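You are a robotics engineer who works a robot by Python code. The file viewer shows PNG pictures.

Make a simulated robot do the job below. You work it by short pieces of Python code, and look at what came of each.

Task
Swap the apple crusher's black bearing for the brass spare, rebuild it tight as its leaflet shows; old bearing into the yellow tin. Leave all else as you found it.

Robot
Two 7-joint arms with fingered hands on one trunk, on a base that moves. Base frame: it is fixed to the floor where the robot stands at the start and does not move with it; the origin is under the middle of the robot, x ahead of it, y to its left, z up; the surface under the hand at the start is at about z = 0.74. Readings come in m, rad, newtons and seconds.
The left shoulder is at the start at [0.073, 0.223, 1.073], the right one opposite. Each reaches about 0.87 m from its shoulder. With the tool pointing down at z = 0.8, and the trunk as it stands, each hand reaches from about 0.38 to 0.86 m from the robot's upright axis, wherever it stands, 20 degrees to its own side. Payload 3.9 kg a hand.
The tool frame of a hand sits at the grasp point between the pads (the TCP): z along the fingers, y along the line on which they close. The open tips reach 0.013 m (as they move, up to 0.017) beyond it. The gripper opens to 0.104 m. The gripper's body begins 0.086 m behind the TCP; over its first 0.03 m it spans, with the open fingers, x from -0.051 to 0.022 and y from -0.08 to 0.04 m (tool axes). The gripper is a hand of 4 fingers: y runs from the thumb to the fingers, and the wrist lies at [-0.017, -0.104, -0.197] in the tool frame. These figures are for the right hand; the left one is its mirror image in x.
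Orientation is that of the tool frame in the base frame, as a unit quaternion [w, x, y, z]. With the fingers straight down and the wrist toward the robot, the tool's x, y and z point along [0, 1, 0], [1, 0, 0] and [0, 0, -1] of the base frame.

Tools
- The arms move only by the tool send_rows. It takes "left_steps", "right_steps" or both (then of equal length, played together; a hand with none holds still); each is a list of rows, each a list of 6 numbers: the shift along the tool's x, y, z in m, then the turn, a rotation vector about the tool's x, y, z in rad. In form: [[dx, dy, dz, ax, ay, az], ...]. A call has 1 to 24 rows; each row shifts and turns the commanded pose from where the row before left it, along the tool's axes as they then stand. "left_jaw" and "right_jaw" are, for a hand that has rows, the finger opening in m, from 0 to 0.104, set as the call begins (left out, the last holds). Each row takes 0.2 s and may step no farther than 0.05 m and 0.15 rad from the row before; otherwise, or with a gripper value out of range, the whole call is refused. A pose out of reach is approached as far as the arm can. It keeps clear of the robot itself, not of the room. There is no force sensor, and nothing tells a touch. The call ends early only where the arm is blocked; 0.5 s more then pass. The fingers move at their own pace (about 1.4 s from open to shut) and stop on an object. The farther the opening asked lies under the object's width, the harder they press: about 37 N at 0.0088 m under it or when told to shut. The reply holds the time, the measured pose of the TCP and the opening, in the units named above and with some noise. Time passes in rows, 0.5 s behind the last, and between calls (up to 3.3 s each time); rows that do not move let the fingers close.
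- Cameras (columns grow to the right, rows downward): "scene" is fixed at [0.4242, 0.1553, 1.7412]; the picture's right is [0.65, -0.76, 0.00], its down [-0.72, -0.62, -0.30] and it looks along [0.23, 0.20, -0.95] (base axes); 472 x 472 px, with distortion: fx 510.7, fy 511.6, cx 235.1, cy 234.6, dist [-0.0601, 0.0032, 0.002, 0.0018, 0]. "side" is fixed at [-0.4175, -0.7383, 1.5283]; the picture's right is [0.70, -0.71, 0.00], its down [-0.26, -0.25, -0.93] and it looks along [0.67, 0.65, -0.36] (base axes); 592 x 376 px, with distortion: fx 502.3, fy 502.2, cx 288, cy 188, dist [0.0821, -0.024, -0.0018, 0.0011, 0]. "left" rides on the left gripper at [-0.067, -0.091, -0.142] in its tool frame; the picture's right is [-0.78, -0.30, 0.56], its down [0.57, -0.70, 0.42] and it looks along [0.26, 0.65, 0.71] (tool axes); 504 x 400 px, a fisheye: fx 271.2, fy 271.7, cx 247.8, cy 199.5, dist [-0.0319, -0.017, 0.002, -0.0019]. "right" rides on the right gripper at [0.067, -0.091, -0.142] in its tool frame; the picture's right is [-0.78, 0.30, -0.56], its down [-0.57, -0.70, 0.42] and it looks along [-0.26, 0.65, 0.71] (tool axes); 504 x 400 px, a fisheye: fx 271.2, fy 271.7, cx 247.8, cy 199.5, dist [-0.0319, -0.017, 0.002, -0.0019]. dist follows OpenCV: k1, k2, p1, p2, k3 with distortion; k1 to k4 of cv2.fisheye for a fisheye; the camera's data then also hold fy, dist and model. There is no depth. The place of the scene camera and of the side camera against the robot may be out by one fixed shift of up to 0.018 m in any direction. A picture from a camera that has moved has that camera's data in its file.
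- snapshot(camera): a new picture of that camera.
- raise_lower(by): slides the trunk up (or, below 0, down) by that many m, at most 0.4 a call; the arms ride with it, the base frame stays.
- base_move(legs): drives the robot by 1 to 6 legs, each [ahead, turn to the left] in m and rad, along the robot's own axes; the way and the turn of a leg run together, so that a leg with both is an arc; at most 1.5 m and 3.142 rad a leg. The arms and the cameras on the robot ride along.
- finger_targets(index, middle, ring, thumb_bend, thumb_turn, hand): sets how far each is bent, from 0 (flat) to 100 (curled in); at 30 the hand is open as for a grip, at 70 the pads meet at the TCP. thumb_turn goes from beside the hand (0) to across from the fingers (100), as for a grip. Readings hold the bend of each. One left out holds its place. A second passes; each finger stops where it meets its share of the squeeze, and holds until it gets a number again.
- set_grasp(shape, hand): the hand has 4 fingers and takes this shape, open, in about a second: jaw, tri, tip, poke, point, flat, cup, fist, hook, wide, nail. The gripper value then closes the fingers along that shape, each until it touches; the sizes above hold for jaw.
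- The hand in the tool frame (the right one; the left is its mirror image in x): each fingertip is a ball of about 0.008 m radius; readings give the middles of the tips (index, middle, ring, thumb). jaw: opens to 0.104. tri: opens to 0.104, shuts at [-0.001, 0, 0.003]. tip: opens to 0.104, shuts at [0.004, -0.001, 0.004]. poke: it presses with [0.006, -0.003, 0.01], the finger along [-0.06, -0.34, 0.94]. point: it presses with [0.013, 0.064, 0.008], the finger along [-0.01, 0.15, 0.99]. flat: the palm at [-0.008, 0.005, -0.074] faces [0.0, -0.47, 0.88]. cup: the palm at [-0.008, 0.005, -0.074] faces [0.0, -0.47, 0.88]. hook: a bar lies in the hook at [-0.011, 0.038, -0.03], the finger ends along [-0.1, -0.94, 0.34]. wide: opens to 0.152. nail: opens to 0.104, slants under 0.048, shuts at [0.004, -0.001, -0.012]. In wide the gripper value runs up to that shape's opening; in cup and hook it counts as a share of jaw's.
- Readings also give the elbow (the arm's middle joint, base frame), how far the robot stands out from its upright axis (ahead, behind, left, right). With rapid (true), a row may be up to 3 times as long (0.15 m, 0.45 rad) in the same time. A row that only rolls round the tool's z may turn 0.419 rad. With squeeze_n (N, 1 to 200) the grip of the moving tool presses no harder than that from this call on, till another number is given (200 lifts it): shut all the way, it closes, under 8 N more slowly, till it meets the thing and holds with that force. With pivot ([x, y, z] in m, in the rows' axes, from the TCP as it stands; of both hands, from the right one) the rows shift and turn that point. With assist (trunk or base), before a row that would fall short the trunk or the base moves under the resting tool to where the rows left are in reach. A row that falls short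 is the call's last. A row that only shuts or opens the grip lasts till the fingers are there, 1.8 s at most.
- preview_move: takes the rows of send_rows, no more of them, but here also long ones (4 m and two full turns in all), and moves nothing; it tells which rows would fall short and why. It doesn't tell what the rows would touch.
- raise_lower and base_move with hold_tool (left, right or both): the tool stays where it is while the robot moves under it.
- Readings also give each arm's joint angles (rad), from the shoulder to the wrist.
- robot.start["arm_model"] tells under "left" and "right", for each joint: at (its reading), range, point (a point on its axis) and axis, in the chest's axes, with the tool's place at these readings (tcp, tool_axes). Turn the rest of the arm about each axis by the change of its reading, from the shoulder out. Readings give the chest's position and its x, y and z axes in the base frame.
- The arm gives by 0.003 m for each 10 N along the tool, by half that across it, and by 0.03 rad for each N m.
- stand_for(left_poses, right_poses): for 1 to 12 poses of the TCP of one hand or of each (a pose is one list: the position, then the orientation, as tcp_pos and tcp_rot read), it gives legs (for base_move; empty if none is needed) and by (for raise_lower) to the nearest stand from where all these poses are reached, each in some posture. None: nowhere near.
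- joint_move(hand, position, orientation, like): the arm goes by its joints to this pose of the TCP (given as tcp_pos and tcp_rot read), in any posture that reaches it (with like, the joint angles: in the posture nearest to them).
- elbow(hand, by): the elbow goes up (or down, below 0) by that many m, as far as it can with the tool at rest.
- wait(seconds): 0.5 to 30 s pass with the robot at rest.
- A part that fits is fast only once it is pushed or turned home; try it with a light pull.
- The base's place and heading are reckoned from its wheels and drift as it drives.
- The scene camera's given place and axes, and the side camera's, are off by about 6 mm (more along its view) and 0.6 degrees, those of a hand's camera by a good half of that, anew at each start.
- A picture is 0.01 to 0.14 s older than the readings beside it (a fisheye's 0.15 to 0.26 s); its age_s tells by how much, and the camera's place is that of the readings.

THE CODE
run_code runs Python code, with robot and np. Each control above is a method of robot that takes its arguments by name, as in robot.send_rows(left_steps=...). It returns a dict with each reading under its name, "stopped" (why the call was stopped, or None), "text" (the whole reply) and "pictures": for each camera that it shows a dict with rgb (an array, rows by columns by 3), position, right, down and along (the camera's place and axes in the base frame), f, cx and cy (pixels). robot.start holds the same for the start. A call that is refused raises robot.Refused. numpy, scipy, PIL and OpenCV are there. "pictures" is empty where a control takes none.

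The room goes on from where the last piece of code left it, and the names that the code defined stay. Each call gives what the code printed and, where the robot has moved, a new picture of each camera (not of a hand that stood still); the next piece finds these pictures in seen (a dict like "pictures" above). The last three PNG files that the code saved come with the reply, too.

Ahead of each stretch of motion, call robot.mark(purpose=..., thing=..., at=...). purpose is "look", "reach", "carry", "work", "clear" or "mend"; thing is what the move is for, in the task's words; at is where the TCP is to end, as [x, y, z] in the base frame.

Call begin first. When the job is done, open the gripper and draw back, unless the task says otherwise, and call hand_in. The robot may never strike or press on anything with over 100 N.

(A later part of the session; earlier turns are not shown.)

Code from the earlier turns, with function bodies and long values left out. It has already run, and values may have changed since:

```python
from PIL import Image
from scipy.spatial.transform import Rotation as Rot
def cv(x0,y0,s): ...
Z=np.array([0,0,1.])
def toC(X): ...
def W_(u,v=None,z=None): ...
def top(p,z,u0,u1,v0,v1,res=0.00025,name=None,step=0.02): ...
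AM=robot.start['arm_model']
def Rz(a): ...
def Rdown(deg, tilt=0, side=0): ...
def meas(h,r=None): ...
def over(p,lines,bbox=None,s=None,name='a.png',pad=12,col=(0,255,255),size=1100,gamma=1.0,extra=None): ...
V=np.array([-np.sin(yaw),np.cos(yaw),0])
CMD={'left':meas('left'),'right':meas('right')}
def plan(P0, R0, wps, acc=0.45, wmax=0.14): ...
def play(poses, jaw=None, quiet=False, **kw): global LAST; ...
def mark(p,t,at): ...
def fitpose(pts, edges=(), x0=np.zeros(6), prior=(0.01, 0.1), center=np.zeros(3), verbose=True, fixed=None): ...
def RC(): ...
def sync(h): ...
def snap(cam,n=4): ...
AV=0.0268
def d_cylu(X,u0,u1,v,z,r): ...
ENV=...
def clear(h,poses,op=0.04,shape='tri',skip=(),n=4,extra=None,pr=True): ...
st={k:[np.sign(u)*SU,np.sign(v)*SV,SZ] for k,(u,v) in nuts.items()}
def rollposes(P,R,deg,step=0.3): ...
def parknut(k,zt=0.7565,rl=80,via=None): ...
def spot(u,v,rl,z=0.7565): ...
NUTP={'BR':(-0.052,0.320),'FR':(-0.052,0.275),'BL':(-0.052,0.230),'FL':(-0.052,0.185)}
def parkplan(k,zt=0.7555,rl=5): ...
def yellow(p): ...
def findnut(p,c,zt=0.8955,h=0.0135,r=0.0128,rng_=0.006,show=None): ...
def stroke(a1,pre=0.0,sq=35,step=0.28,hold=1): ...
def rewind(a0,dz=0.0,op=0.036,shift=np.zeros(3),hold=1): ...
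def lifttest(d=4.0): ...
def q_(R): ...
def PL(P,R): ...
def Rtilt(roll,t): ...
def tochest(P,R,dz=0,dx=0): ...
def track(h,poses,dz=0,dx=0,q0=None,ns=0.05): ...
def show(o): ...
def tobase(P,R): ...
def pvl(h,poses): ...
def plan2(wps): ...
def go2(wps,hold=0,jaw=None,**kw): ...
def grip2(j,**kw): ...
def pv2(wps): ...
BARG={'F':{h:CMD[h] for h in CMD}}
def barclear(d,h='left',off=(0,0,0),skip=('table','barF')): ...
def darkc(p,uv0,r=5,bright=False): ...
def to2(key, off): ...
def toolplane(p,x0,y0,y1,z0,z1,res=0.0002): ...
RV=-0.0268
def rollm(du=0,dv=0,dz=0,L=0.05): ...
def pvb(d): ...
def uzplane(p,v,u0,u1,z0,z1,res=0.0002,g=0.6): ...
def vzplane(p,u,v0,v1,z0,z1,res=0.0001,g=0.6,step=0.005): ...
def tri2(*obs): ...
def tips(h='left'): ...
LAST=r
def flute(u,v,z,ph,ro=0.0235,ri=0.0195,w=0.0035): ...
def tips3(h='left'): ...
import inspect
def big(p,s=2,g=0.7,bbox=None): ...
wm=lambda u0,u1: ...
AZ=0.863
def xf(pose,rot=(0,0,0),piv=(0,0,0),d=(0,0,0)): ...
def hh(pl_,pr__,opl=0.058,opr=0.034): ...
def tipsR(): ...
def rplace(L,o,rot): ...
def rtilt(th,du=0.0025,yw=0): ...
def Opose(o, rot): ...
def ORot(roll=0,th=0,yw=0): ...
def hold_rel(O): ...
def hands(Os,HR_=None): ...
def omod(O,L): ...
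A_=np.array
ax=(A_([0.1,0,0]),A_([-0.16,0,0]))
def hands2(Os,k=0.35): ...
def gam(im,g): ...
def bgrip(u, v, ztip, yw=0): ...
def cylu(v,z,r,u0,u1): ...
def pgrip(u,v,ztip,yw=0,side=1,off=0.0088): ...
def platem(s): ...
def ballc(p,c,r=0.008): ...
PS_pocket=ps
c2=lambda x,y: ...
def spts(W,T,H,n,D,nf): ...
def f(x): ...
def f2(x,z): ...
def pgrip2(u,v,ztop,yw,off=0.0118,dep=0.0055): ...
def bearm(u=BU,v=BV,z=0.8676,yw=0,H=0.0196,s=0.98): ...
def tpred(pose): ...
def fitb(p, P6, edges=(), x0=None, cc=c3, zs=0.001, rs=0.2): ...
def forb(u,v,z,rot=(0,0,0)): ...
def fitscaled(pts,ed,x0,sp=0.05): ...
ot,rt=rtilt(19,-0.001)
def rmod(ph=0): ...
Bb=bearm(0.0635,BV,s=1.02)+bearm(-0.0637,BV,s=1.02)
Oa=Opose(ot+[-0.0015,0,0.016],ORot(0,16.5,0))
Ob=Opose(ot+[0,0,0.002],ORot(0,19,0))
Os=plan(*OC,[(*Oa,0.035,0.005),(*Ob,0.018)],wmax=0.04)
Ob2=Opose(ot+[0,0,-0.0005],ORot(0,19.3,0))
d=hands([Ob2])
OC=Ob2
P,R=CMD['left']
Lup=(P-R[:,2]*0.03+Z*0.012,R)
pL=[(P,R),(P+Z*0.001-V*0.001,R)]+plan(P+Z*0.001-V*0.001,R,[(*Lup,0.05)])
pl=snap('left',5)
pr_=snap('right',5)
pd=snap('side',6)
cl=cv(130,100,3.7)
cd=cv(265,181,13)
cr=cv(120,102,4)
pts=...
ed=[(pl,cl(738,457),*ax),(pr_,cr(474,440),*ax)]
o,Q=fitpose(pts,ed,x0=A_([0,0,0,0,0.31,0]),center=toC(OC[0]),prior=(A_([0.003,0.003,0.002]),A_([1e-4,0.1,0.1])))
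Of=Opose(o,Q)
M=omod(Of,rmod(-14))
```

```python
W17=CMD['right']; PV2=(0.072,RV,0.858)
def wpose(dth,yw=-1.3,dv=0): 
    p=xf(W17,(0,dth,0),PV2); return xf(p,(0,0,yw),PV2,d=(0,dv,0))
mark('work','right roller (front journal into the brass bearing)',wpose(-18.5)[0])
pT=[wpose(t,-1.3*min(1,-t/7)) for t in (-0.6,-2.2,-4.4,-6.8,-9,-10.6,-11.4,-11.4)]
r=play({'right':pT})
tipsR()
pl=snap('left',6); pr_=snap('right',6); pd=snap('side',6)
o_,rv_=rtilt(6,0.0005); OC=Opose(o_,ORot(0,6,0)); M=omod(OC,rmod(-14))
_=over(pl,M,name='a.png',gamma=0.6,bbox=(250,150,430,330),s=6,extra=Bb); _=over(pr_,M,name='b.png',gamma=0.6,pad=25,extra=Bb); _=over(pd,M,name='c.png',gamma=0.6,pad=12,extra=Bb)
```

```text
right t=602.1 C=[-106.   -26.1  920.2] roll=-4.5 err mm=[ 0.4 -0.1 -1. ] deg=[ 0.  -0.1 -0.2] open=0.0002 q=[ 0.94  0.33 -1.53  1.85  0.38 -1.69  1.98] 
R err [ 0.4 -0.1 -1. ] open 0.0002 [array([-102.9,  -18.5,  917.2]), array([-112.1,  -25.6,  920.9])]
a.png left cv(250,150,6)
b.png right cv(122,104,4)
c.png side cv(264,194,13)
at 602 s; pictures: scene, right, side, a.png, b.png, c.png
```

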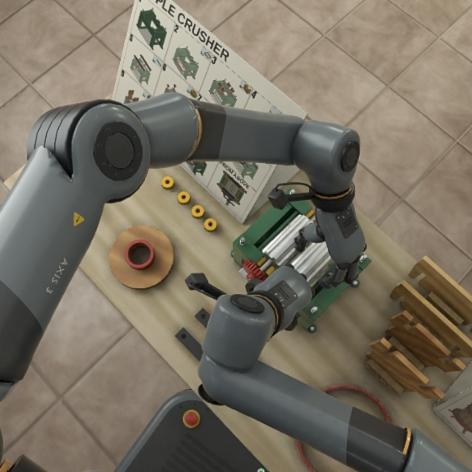

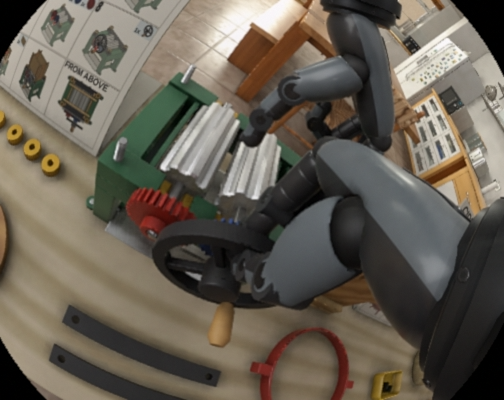

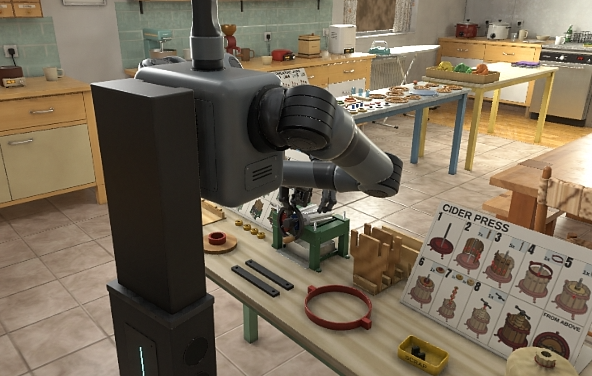

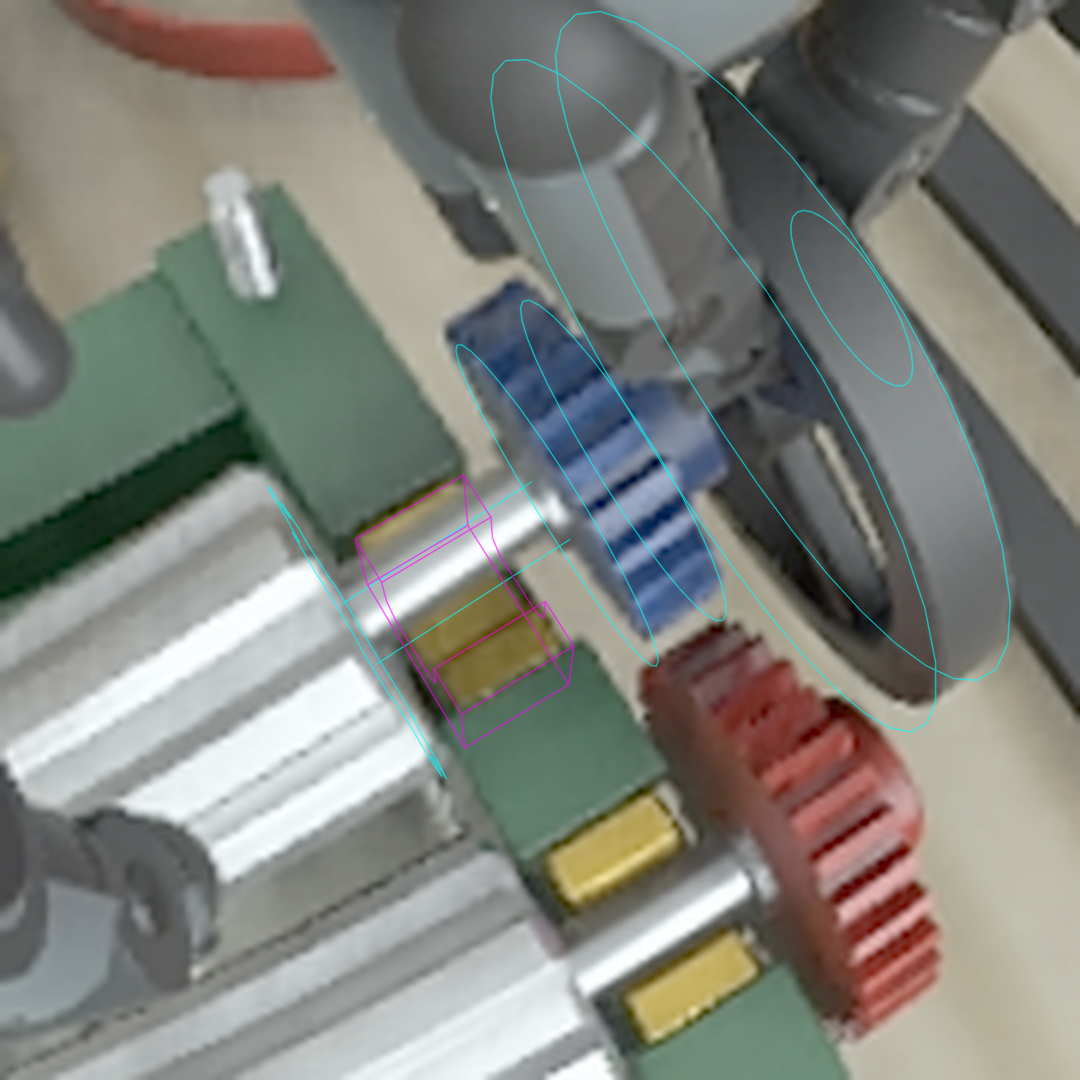

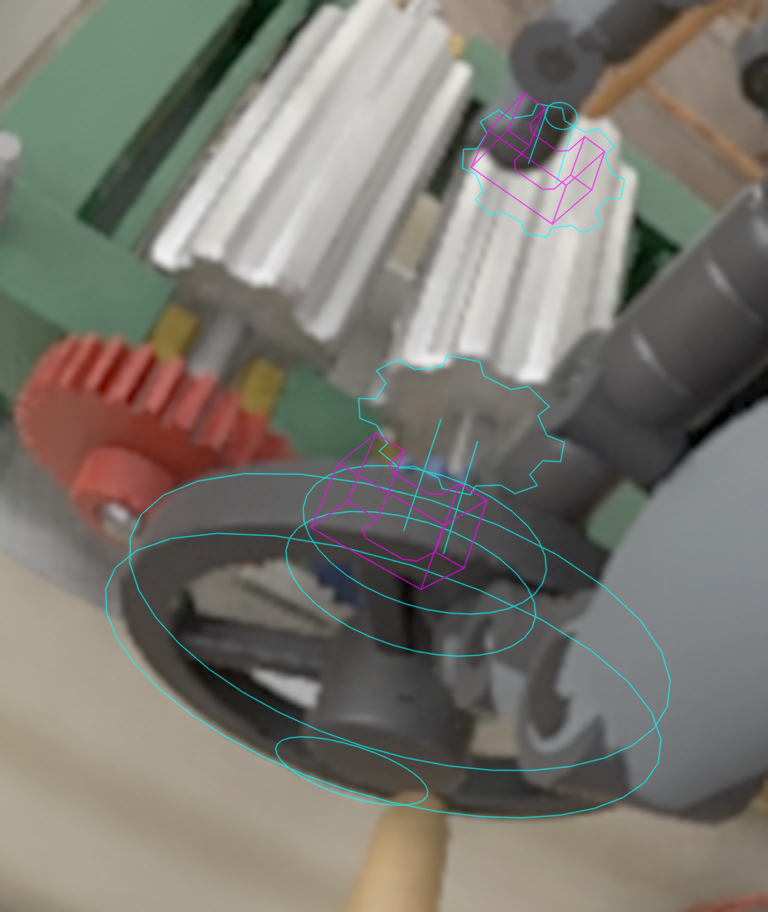

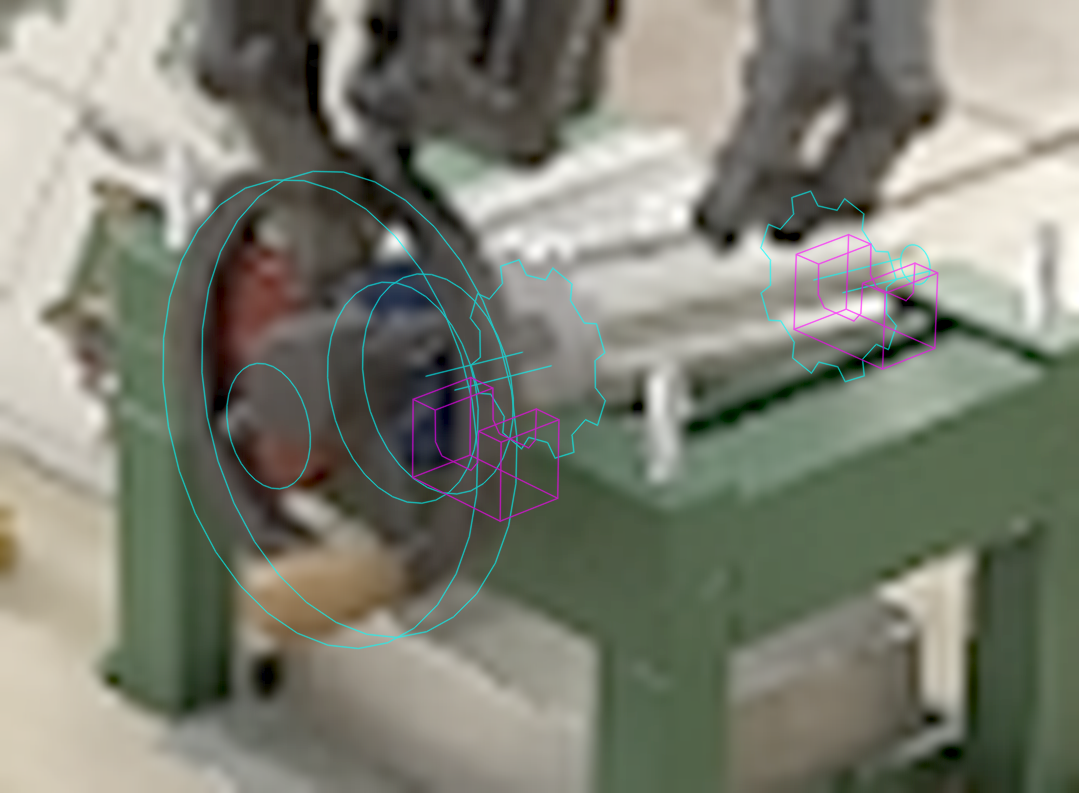

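```python
pT=[wpose(t,-1.45) for t in (-12.2,-13.4,-14.6,-15.8,-17,-18.1,-19,-19.4,-19.4)]
r=play({'right':pT})
tipsR()
pl=snap('left',6); pr_=snap('right',6); pd=snap('side',6)
OC=Opose((0.001,RV,AZ),ORot(0,0,0)); M=omod(OC,rmod(-14))
_=over(pl,M,name='a.png',gamma=0.6,bbox=(250,150,430,330),s=6,extra=Bb); Image.fromarray(big(pl,3.6,0.6,(160,130,460,400))).save('b.png')
```

```text
right t=604.5 C=[-112.7  -25.6  895.5] roll=-4.5 err mm=[ 0.7 -0.3 -0.3] deg=[-0.1 -0.1 -0.1] open=0.0001 q=[ 0.93  0.28 -1.66  1.78  0.22 -1.7   2.09] 
R err [ 0.7 -0.3 -0.3] open 0.0001 [array([-109.3,  -18. ,  892.9]), array([-117.9,  -25.1,  894.7])]
a.png left cv(250,150,6)
at 605 s; pictures: scene, right, side, a.png, b.png
```

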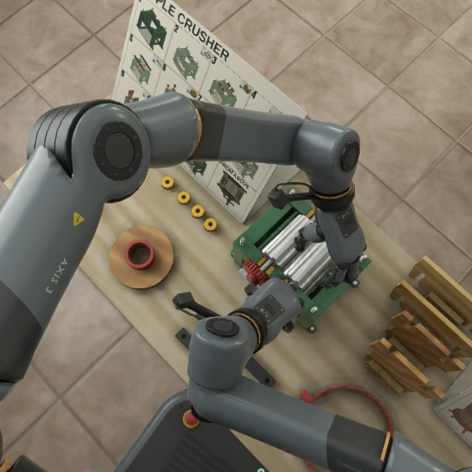

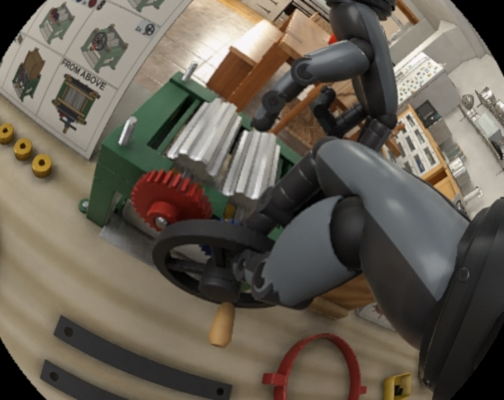

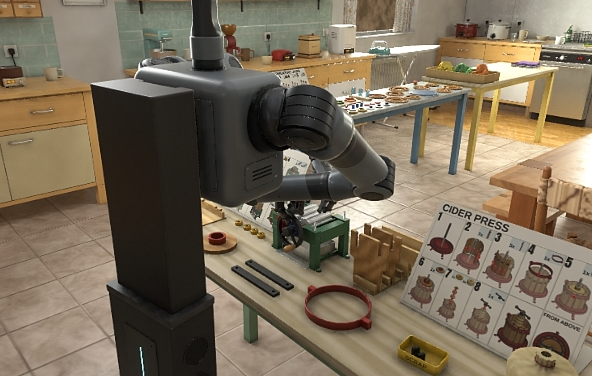

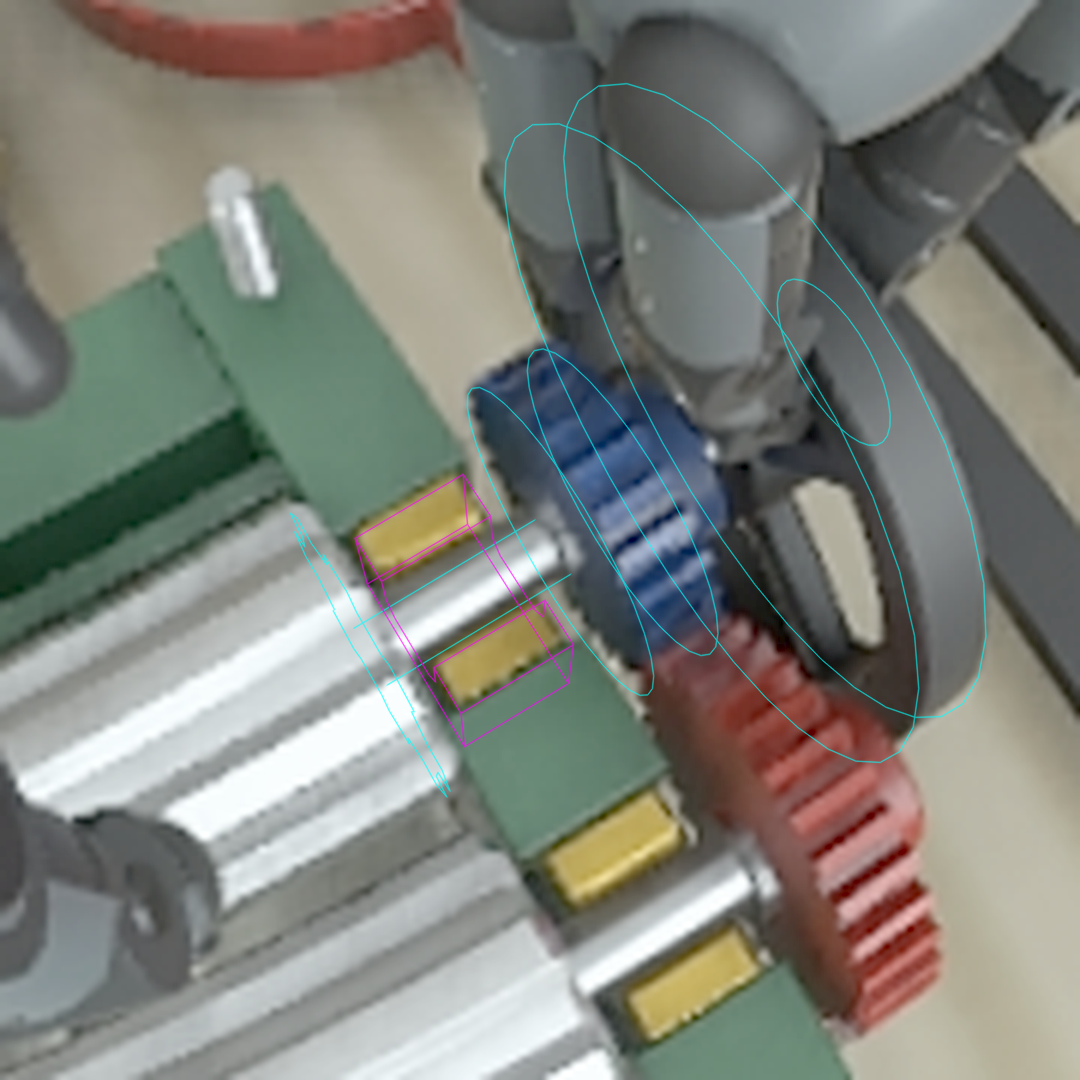

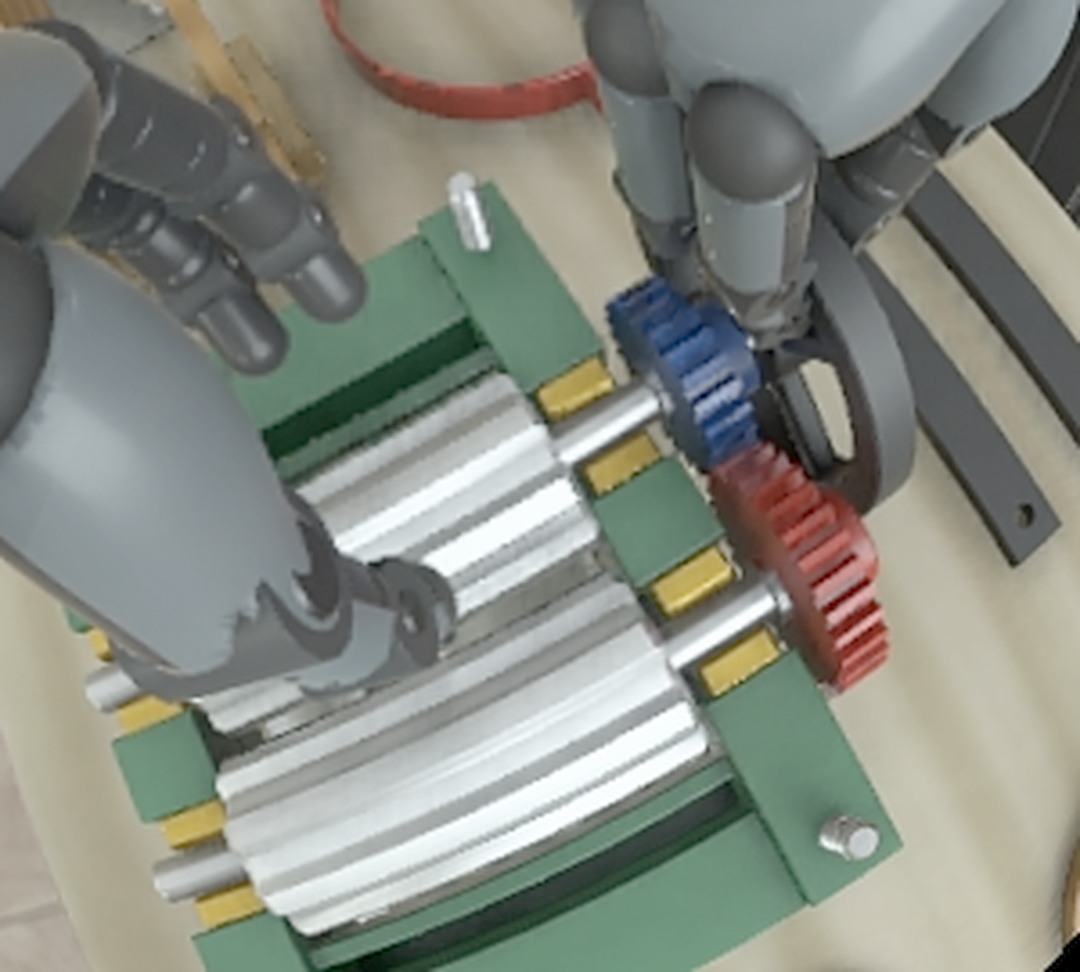

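```python
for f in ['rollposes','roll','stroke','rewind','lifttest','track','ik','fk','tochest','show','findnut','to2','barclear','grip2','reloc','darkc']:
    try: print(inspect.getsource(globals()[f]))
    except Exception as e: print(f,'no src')
for nm in ['BARG','BARM','BARUP','BARP']:
    D=globals()[nm]
    print(nm,{k:({h:(toC(p[0])*1000).round(1).tolist() for h,p in v.items()} if isinstance(v,dict) else v) for k,v in D.items()})
print(st, NUTP)
```

```text
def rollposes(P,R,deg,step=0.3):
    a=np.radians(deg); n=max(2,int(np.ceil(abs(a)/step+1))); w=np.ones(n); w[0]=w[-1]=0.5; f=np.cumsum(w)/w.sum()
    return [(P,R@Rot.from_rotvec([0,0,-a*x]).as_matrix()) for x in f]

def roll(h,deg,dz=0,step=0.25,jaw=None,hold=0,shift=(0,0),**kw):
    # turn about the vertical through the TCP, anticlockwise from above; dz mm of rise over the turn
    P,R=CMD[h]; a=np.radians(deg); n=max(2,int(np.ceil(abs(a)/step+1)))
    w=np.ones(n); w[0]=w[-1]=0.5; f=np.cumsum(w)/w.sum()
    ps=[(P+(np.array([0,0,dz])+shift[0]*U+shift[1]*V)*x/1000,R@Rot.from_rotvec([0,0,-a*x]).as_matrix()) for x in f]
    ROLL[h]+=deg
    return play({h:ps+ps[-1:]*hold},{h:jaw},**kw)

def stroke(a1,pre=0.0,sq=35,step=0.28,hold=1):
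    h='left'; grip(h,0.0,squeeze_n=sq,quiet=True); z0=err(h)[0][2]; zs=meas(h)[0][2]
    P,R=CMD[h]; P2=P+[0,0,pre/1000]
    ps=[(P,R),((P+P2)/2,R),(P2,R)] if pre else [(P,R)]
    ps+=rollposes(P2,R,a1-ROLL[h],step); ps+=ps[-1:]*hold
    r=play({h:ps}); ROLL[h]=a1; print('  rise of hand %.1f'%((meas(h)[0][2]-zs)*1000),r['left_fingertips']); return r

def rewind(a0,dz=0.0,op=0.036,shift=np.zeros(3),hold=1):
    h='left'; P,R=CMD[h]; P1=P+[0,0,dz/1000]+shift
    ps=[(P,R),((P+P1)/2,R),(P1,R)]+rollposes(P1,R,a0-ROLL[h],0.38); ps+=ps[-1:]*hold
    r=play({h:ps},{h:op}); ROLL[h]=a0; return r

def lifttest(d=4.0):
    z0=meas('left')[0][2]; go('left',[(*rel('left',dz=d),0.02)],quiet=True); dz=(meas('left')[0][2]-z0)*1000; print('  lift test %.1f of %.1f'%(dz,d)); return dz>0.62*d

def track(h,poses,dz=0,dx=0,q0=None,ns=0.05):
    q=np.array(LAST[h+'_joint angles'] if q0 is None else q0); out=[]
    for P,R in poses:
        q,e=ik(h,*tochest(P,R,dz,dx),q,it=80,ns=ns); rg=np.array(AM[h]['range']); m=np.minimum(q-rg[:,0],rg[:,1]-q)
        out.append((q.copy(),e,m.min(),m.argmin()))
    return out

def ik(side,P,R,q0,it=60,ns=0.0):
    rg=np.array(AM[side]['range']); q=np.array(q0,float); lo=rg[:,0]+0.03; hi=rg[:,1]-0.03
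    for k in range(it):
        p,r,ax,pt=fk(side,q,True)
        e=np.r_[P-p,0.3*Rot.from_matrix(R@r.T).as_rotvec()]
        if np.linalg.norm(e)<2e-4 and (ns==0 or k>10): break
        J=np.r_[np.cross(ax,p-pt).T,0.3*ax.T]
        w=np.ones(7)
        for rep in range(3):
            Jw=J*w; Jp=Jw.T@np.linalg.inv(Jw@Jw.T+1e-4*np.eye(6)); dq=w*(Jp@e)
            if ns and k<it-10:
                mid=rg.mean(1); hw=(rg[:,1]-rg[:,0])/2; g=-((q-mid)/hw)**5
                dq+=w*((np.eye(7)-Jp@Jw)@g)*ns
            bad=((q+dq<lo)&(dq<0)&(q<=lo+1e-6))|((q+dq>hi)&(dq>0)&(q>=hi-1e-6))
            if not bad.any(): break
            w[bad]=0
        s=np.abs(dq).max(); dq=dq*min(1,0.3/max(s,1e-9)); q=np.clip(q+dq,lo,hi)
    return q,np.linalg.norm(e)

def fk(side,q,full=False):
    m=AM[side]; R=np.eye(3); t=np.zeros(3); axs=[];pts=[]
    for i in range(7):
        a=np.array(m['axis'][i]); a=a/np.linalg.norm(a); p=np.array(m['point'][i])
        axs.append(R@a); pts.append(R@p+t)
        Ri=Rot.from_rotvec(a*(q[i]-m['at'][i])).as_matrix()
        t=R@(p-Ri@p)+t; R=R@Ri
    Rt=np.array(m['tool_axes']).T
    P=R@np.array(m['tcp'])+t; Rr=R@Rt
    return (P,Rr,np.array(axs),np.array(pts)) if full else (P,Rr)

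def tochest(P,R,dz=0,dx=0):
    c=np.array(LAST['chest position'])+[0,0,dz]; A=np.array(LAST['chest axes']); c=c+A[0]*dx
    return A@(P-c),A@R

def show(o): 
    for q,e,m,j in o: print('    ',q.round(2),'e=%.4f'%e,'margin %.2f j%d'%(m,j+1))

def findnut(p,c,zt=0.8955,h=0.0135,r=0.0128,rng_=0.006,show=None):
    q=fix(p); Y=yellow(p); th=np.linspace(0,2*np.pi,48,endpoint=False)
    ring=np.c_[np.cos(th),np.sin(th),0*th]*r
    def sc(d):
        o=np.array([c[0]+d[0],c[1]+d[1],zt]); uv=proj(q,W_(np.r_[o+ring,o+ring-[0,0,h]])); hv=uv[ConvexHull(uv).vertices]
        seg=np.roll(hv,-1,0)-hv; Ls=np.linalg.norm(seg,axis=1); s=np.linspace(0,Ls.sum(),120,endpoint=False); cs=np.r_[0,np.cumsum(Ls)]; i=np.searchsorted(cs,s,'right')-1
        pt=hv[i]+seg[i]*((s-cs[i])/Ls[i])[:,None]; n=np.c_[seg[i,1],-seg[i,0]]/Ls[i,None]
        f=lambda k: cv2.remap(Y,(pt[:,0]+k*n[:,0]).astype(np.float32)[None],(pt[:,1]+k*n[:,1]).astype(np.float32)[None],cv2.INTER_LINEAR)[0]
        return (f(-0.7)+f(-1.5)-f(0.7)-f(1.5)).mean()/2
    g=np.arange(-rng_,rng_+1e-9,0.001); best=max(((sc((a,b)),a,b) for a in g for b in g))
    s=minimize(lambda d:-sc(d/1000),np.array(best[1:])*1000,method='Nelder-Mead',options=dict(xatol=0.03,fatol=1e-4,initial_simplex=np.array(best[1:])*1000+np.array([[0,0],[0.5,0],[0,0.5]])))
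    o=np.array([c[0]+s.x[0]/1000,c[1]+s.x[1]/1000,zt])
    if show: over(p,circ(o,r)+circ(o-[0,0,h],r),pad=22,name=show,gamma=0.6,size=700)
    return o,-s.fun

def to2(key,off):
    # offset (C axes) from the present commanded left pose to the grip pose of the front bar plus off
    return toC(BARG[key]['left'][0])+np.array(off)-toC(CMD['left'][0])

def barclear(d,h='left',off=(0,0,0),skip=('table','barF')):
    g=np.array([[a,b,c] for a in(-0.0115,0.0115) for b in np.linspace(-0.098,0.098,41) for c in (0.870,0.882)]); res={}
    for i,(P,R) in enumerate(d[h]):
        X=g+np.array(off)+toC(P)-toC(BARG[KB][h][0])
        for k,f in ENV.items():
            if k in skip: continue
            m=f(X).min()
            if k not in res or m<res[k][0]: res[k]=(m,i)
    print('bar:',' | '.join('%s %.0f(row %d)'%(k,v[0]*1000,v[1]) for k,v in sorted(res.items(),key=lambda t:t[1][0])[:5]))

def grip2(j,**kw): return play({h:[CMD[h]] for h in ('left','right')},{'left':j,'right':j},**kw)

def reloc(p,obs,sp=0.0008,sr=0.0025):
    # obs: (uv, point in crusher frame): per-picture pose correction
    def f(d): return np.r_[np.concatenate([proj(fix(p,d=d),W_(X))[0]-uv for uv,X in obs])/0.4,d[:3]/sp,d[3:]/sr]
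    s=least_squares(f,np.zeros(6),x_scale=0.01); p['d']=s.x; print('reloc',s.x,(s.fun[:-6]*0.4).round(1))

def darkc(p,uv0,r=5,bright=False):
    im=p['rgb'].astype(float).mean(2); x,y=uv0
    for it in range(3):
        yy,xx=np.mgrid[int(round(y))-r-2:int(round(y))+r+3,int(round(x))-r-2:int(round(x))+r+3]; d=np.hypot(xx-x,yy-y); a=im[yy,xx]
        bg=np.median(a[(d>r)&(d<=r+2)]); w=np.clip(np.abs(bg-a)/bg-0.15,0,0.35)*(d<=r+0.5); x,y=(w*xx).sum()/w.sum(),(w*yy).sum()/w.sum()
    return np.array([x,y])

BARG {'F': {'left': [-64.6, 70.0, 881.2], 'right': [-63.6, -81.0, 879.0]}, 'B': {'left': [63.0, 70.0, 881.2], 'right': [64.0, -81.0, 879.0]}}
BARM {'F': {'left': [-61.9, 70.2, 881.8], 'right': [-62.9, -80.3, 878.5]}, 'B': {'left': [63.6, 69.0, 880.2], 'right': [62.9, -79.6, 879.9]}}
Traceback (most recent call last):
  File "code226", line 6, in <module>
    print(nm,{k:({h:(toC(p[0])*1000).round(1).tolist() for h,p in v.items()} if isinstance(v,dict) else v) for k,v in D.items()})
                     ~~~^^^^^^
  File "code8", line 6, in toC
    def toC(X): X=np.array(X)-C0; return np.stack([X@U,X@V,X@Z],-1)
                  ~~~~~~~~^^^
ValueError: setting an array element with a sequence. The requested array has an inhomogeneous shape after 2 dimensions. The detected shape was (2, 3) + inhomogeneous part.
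at 605 s; pictures: none, as the robot has not moved
```

```python
def desc(x):
    if isinstance(x,dict): return {k:desc(v) for k,v in x.items()}
    if isinstance(x,tuple) and len(x)==2 and np.shape(x[0])==(3,):
        return ((toC(x[0])*1000).round(1).tolist(), np.degrees(Rot.from_matrix(RC().T@x[1]@Rdown(0).T@RC()).as_rotvec()).round(1).tolist())
    if isinstance(x,(list,tuple)): return [desc(y) for y in x]
    return x
for nm in ['BARG','BARUP','BARP','PARK']:
    print(nm,desc(globals()[nm]))
print(st, NUTP)
for h in AM: print(h,np.array(AM[h]['range']).round(2).tolist())
print(LAST['text'])
```

```text
BARG {'F': {'left': ([-64.6, 70.0, 881.2], [-3.5, 0.0, 0.0]), 'right': ([-63.6, -81.0, 879.0], [15.0, -0.0, 0.0])}, 'B': {'left': ([63.0, 70.0, 881.2], [-3.5, 0.0, 0.0]), 'right': ([64.0, -81.0, 879.0], [15.0, -0.0, 0.0])}}
Traceback (most recent call last):
  File "code227", line 8, in <module>
    print(nm,desc(globals()[nm]))
             ~~~~^^^^^^^^^^^^^^^
  File "code227", line 2, in desc
    if isinstance(x,dict): return {k:desc(v) for k,v in x.items()}
                                     ~~~~^^^
  File "code227", line 2, in desc
    if isinstance(x,dict): return {k:desc(v) for k,v in x.items()}
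                                     ~~~~^^^
  File "code227", line 3, in desc
    if isinstance(x,tuple) and len(x)==2 and np.shape(x[0])==(3,):
                                             ~~~~~~~~^^^^^^
ValueError: setting an array element with a sequence. The requested array has an inhomogeneous shape after 2 dimensions. The detected shape was (2, 3) + inhomogeneous part.
at 605 s; pictures: none, as the robot has not moved
```

```python
def desc(x):
    if isinstance(x,dict): return {k:desc(v) for k,v in x.items()}
    if isinstance(x,tuple) and len(x)==2 and isinstance(x[0],np.ndarray) and x[0].shape==(3,) and np.shape(x[1])==(3,3):
        return ((toC(x[0])*1000).round(1).tolist(), np.degrees(Rot.from_matrix(RC().T@x[1]@Rdown(0).T@RC()).as_rotvec()).round(1).tolist())
    if isinstance(x,(list,tuple)): return [desc(y) for y in x]
    return x
for nm in ['BARUP','BARP','PARK']:
    print(nm,desc(globals()[nm]))
print(st, NUTP)
for h in AM: print(h,np.array(AM[h]['range']).round(2).tolist())
print(LAST['text'])
```

```text
BARUP {'F': {'left': [([-64.6, 70.0, 913.2], [-3.5, 0.0, 0.0]), ([-63.6, 69.4, 913.3], [-3.6, -0.1, 0.2])], 'right': [([-63.6, -81.0, 911.0], [15.0, -0.0, 0.0]), ([-64.3, -80.1, 911.6], [15.0, -0.0, -0.3])]}, 'B': {'left': [([63.0, 70.0, 913.2], [-3.5, 0.0, 0.0]), ([64.4, 69.6, 911.5], [-3.6, -0.1, 0.0])], 'right': [([64.0, -81.0, 911.0], [15.0, -0.0, 0.0]), ([63.5, -81.9, 911.2], [15.1, -0.0, -0.2])]}}
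BARP {'F': {'left': ([-250.8, 43.0, 758.2], [-3.5, 0.0, 0.0]), 'right': ([-249.8, -108.0, 756.0], [15.0, -0.0, 0.0])}, 'B': {'left': ([-197.8, 43.0, 754.7], [-3.5, 0.0, 0.0]), 'right': ([-196.8, -108.0, 752.5], [15.0, -0.0, 0.0])}}
PARK {'endL': ([38.4, -260.4, 885.1], [-0.5, -1.4, -3.0]), 'endR': ([-21.4, -263.0, 885.2], [-0.8, -0.5, 0.2])}
{'FL': [np.float64(-0.0638), np.float64(0.0857), 0.897], 'FR': [np.float64(-0.0638), np.float64(-0.0857), 0.897], 'BL': [np.float64(0.0638), np.float64(0.0857), 0.897], 'BR': [np.float64(0.0638), np.float64(-0.0857), 0.897]} {'BR': (-0.0577, 0.3159), 'FR': (-0.0572, 0.2674), 'BL': (-0.0581, 0.2231), 'FL': (-0.0565, 0.1831)}
left [[-1.15, 2.97], [-0.4, 2.57], [-2.57, 2.57], [0.03, 2.51], [-2.86, 2.86], [-2.01, 2.01], [-3.0, 3.0]]
right [[-1.15, 2.97], [-0.4, 2.57], [-2.57, 2.57], [0.03, 2.51], [-2.86, 2.86], [-2.01, 2.01], [-3.0, 3.0]]
time_s: 604.5
left_tcp_pos: [0.6547, 0.188, 0.922]
left_tcp_rot: [-0.065, 0.987, -0.068, -0.13]
left_opening: 0.0522
left_shape: tri
left_bend: [50.0, 50.0, 95.0, 50.0, 100.0]
left_fingertips: [[-0.0101, 0.0341, 0.004], [0.011, 0.0336, 0.0039], [0.0296, -0.0067, -0.0538], [0.0001, -0.0347, 0.0035]]
left_joint angles: [1.508, 0.618, -2.206, 1.096, -0.264, 1.004, 1.491]
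left_elbow: [0.4852, 0.3977, 1.318]
right_tcp_pos: [0.5556, 0.2025, 0.8955]
right_tcp_rot: [0.026, 0.761, 0.648, 0.027]
right_opening: 0.0001
right_shape: tip
right_bend: [71.0, 100.0, 100.0, 68.0, 100.0]
right_fingertips: [[0.0078, 0.0026, 0.0029], [-0.0107, -0.0029, -0.057], [-0.03, -0.0043, -0.0638], [0.0001, -0.0052, 0.0004]]
right_joint angles: [0.929, 0.284, -1.66, 1.785, 0.222, -1.7, 2.089]
right_elbow: [0.475, -0.1389, 1.1457]
right joints allow a turn about the tool's z of: [1.047, -3.142]
trunk travel left (down, up): [-0.765, 0.175]
robot x, y, heading: [0.142, 0.0747, 0.083]
stands out: [0.655, 0.243, 0.369, 0.305]
chest position: [0.1401, 0.0747, 1.3118]
chest axes: [[0.9967, 0.081, -0.0011], [-0.081, 0.9967, 0.0], [0.0011, 0.0001, 1.0]]
at 605 s; pictures: none, as the robot has not moved
```

```python
Image.fromarray(gam(top(PS_pocket,0.755,-0.285,-0.165,-0.145,0.085,res=0.00018,step=0.01),0.7)).save('a.png')
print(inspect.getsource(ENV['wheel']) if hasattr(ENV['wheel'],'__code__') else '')
Image.fromarray(np.hstack([big(pr_,6,0.6,(180,270,270,360)),big(pd,9,0.6,(262,205,322,265))])).save('b.png')
```

```text
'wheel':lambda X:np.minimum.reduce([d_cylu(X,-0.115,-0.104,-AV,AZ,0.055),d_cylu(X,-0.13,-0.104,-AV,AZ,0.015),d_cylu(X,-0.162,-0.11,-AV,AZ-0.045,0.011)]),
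at 605 s; pictures: a.png, b.png
```

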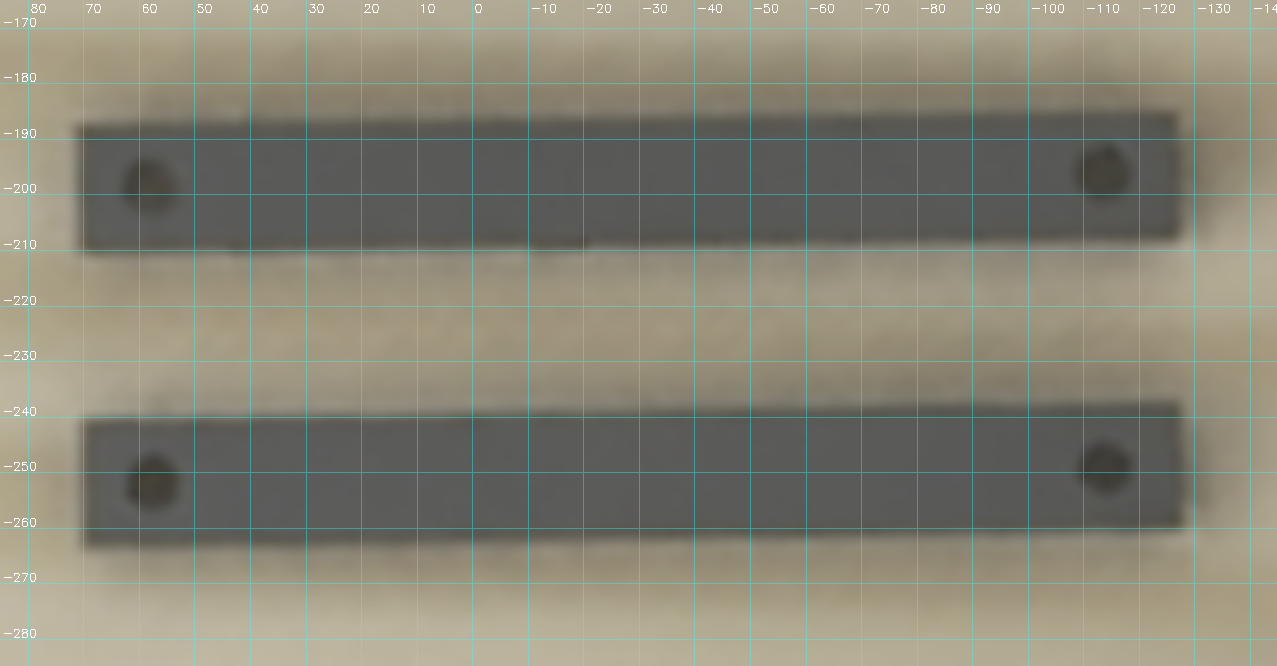

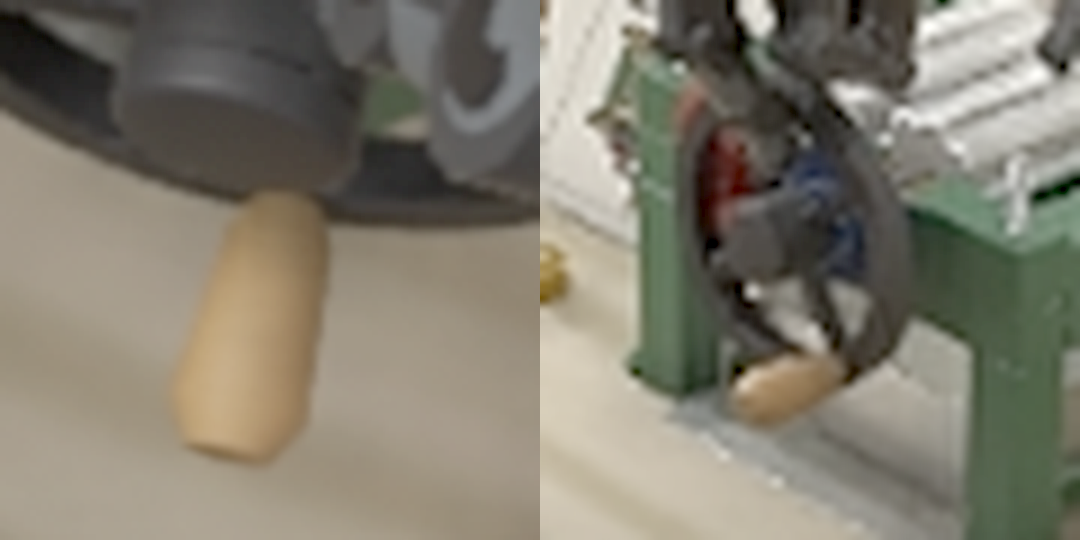

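```python
Xh,res=tri2((pr_,cv(180,270,6)(227,452)),(pd,cv(262,205,9)(202,402))); print(Xh,res, toC(Xh) if Xh[0]>0.3 else '')
Xh=toC(Xh) if Xh[0]>0.3 else Xh
HV,HZ=Xh[1],Xh[2]
ENV['wheel']=lambda X:np.minimum.reduce([d_cylu(X,-0.119,-0.106,-AV,AZ,0.055),d_cylu(X,-0.134,-0.104,-AV,AZ,0.015),d_cylu(X,-0.166,-0.11,HV,HZ,0.011)])
BARC={'B':(-0.19745,-0.02765,0.77),'F':(-0.2506,-0.0281,0.87)}
def bargrip(k,dz=0):
    u,v,yw=BARC[k]; Q=Rz(np.radians(yw))
    pl_=np.array([u,v,0])+Q@np.array([-0.0007,0.070,0.7545+dz]); pr__=np.array([u,v,0])+Q@np.array([0.0004,-0.081,0.7525+dz])
    return {'left':(W_(pl_),Rz(np.radians(yw))@BARG['B']['left'][1]),'right':(W_(pr__),Rz(np.radians(yw))@BARG['B']['right'][1])}
G=bargrip('B'); Gh=bargrip('B',0.022)
P,R=CMD['right']
pR=[(P,R)]+plan(P,R,[(P+Z*0.05,None,0.07,0.015),(W_(-0.19,-0.108,0.93),G['right'][1],0.15,0.04),(*Gh['right'],0.13)])
P,R=CMD['left']
pL=[(P,R)]*3+plan(P,R,[(W_(-0.02,0.03,0.975),Rdown(-70),0.12,0.03),(W_(-0.19,0.07,0.95),Rdown(-10),0.15,0.05),(*Gh['left'],0.13)])
N=max(len(pL),len(pR)); print(len(pL),len(pR))
clear('left',pL+[G['left']],0.04); clear('right',pR[4:]+[G['right']],0.037)
print([hh(pL[min(i,len(pL)-1)],pR[min(i,len(pR)-1)],0.04,0.037)[0] for i in range(N)])
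show(track('left',pL[3::2]+[G['left']]))
_=pvb({'left':pL+[G['left']],'right':pR+[G['right']]})
```

```text
[0.5067 0.1754 0.8293] [ 0.1216 -0.118  -0.5135  0.2588] [-0.1592 -0.0566  0.8293]
21 15
clear: table -4mm(row 21, z4) | rollR 25mm(row 0, z4) | wheel 30mm(row 18, z-50) | rollL 33mm(row 0, z3)
clear: table -8mm(row 11, z4) | wheel 15mm(row 1, z4) | hoop 15mm(row 11, z-35) | blue 46mm(row 0, z4)
[np.float64(39.8), np.float64(40.7), np.float64(44.4), np.float64(44.1), np.float64(50.9), np.float64(70.3), np.float64(98.2), np.float64(121.5), np.float64(132.9), np.float64(132.4), np.float64(123.6), np.float64(121.6), np.float64(124.6), np.float64(124.6), np.float64(109.6), np.float64(86.0), np.float64(63.7), np.float64(43.1), np.float64(25.8), np.float64(14.4), np.float64(12.0)]
     [ 1.49  0.74 -2.12  1.21 -0.36  0.92  1.55] e=0.0000 margin 0.44 j3
     [ 1.48  1.04 -2.05  1.51 -0.45  0.65  1.64] e=0.0000 margin 0.52 j3
     [ 1.48  1.26 -2.07  1.78 -0.56  0.38  1.82] e=0.0000 margin 0.50 j3
     [ 1.63  1.37 -2.32  2.   -0.69  0.08  2.12] e=0.0000 margin 0.25 j3
     [ 1.61  1.5  -2.45  2.29 -0.19 -0.32  1.68] e=0.0000 margin 0.12 j3
     [ 1.27  1.6  -2.27  2.42 -0.27 -0.61  1.77] e=0.0000 margin 0.09 j4
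     [ 1.    1.47 -2.11  2.33 -0.38 -0.76  1.95] e=0.0000 margin 0.18 j4
     [ 0.8   1.33 -1.99  2.18 -0.43 -0.8   2.03] e=0.0000 margin 0.34 j4
     [ 0.64  1.2  -1.88  2.01 -0.48 -0.81  2.08] e=0.0000 margin 0.50 j4
     [ 0.53  1.11 -1.8   1.88 -0.52 -0.78  2.09] e=0.0000 margin 0.63 j4
22 rows: every row is in reach
left
at 605 s; pictures: scene, side
```

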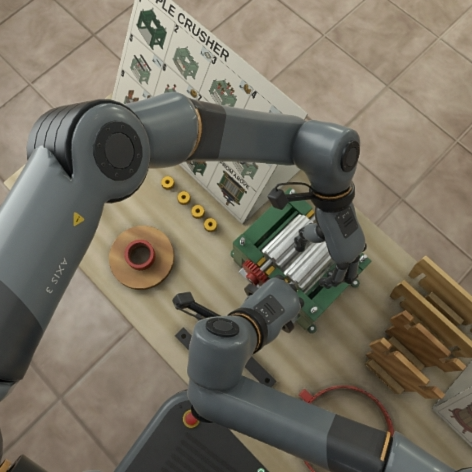

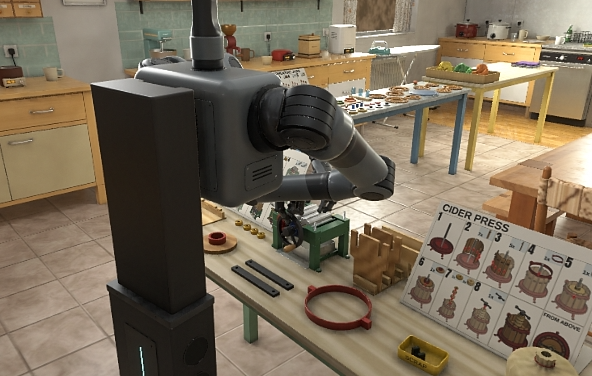

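```python
P,R=CMD['right']
mark('clear','right roller (wheel)',P+Z*0.05)
r=play({'right':[(P,R)]+plan(P,R,[(P+Z*0.048,None,0.07)])},{'right':0.019})
tipsR()
pl=snap('left',8); pd=snap('side',8); pr_=snap('right',5)
_=over(pl,omod(Opose((0.0,RV,AZ),ORot()),rmod(-14)),name='a.png',gamma=0.6,bbox=(250,150,430,330),s=6,extra=omod(Opose((0.0,-RV,AZ),ORot()),rmod(-14)[-4:])); Image.fromarray(big(pl,3.6,0.6,(160,130,460,400))).save('b.png')
Image.fromarray(big(pr_,5,0.6,(90,120,290,340))).save('c.png')
```

```text
right t=607.7 C=[-114.1  -23.2  943.9] roll=-4.3 err mm=[-0.7  2.1  0.1] deg=[-0.   0.   0.1] open=0.0181 q=[ 0.97  0.31 -1.58  1.89  0.27 -1.79  2.04] 
R err [-0.7  2.1  0.1] open 0.0181 [array([-96. , -16.7, 941.7]), array([-132. ,  -22.4,  940.7])]
a.png left cv(250,150,6)
at 608 s; pictures: scene, right, side, a.png, b.png, c.png
```

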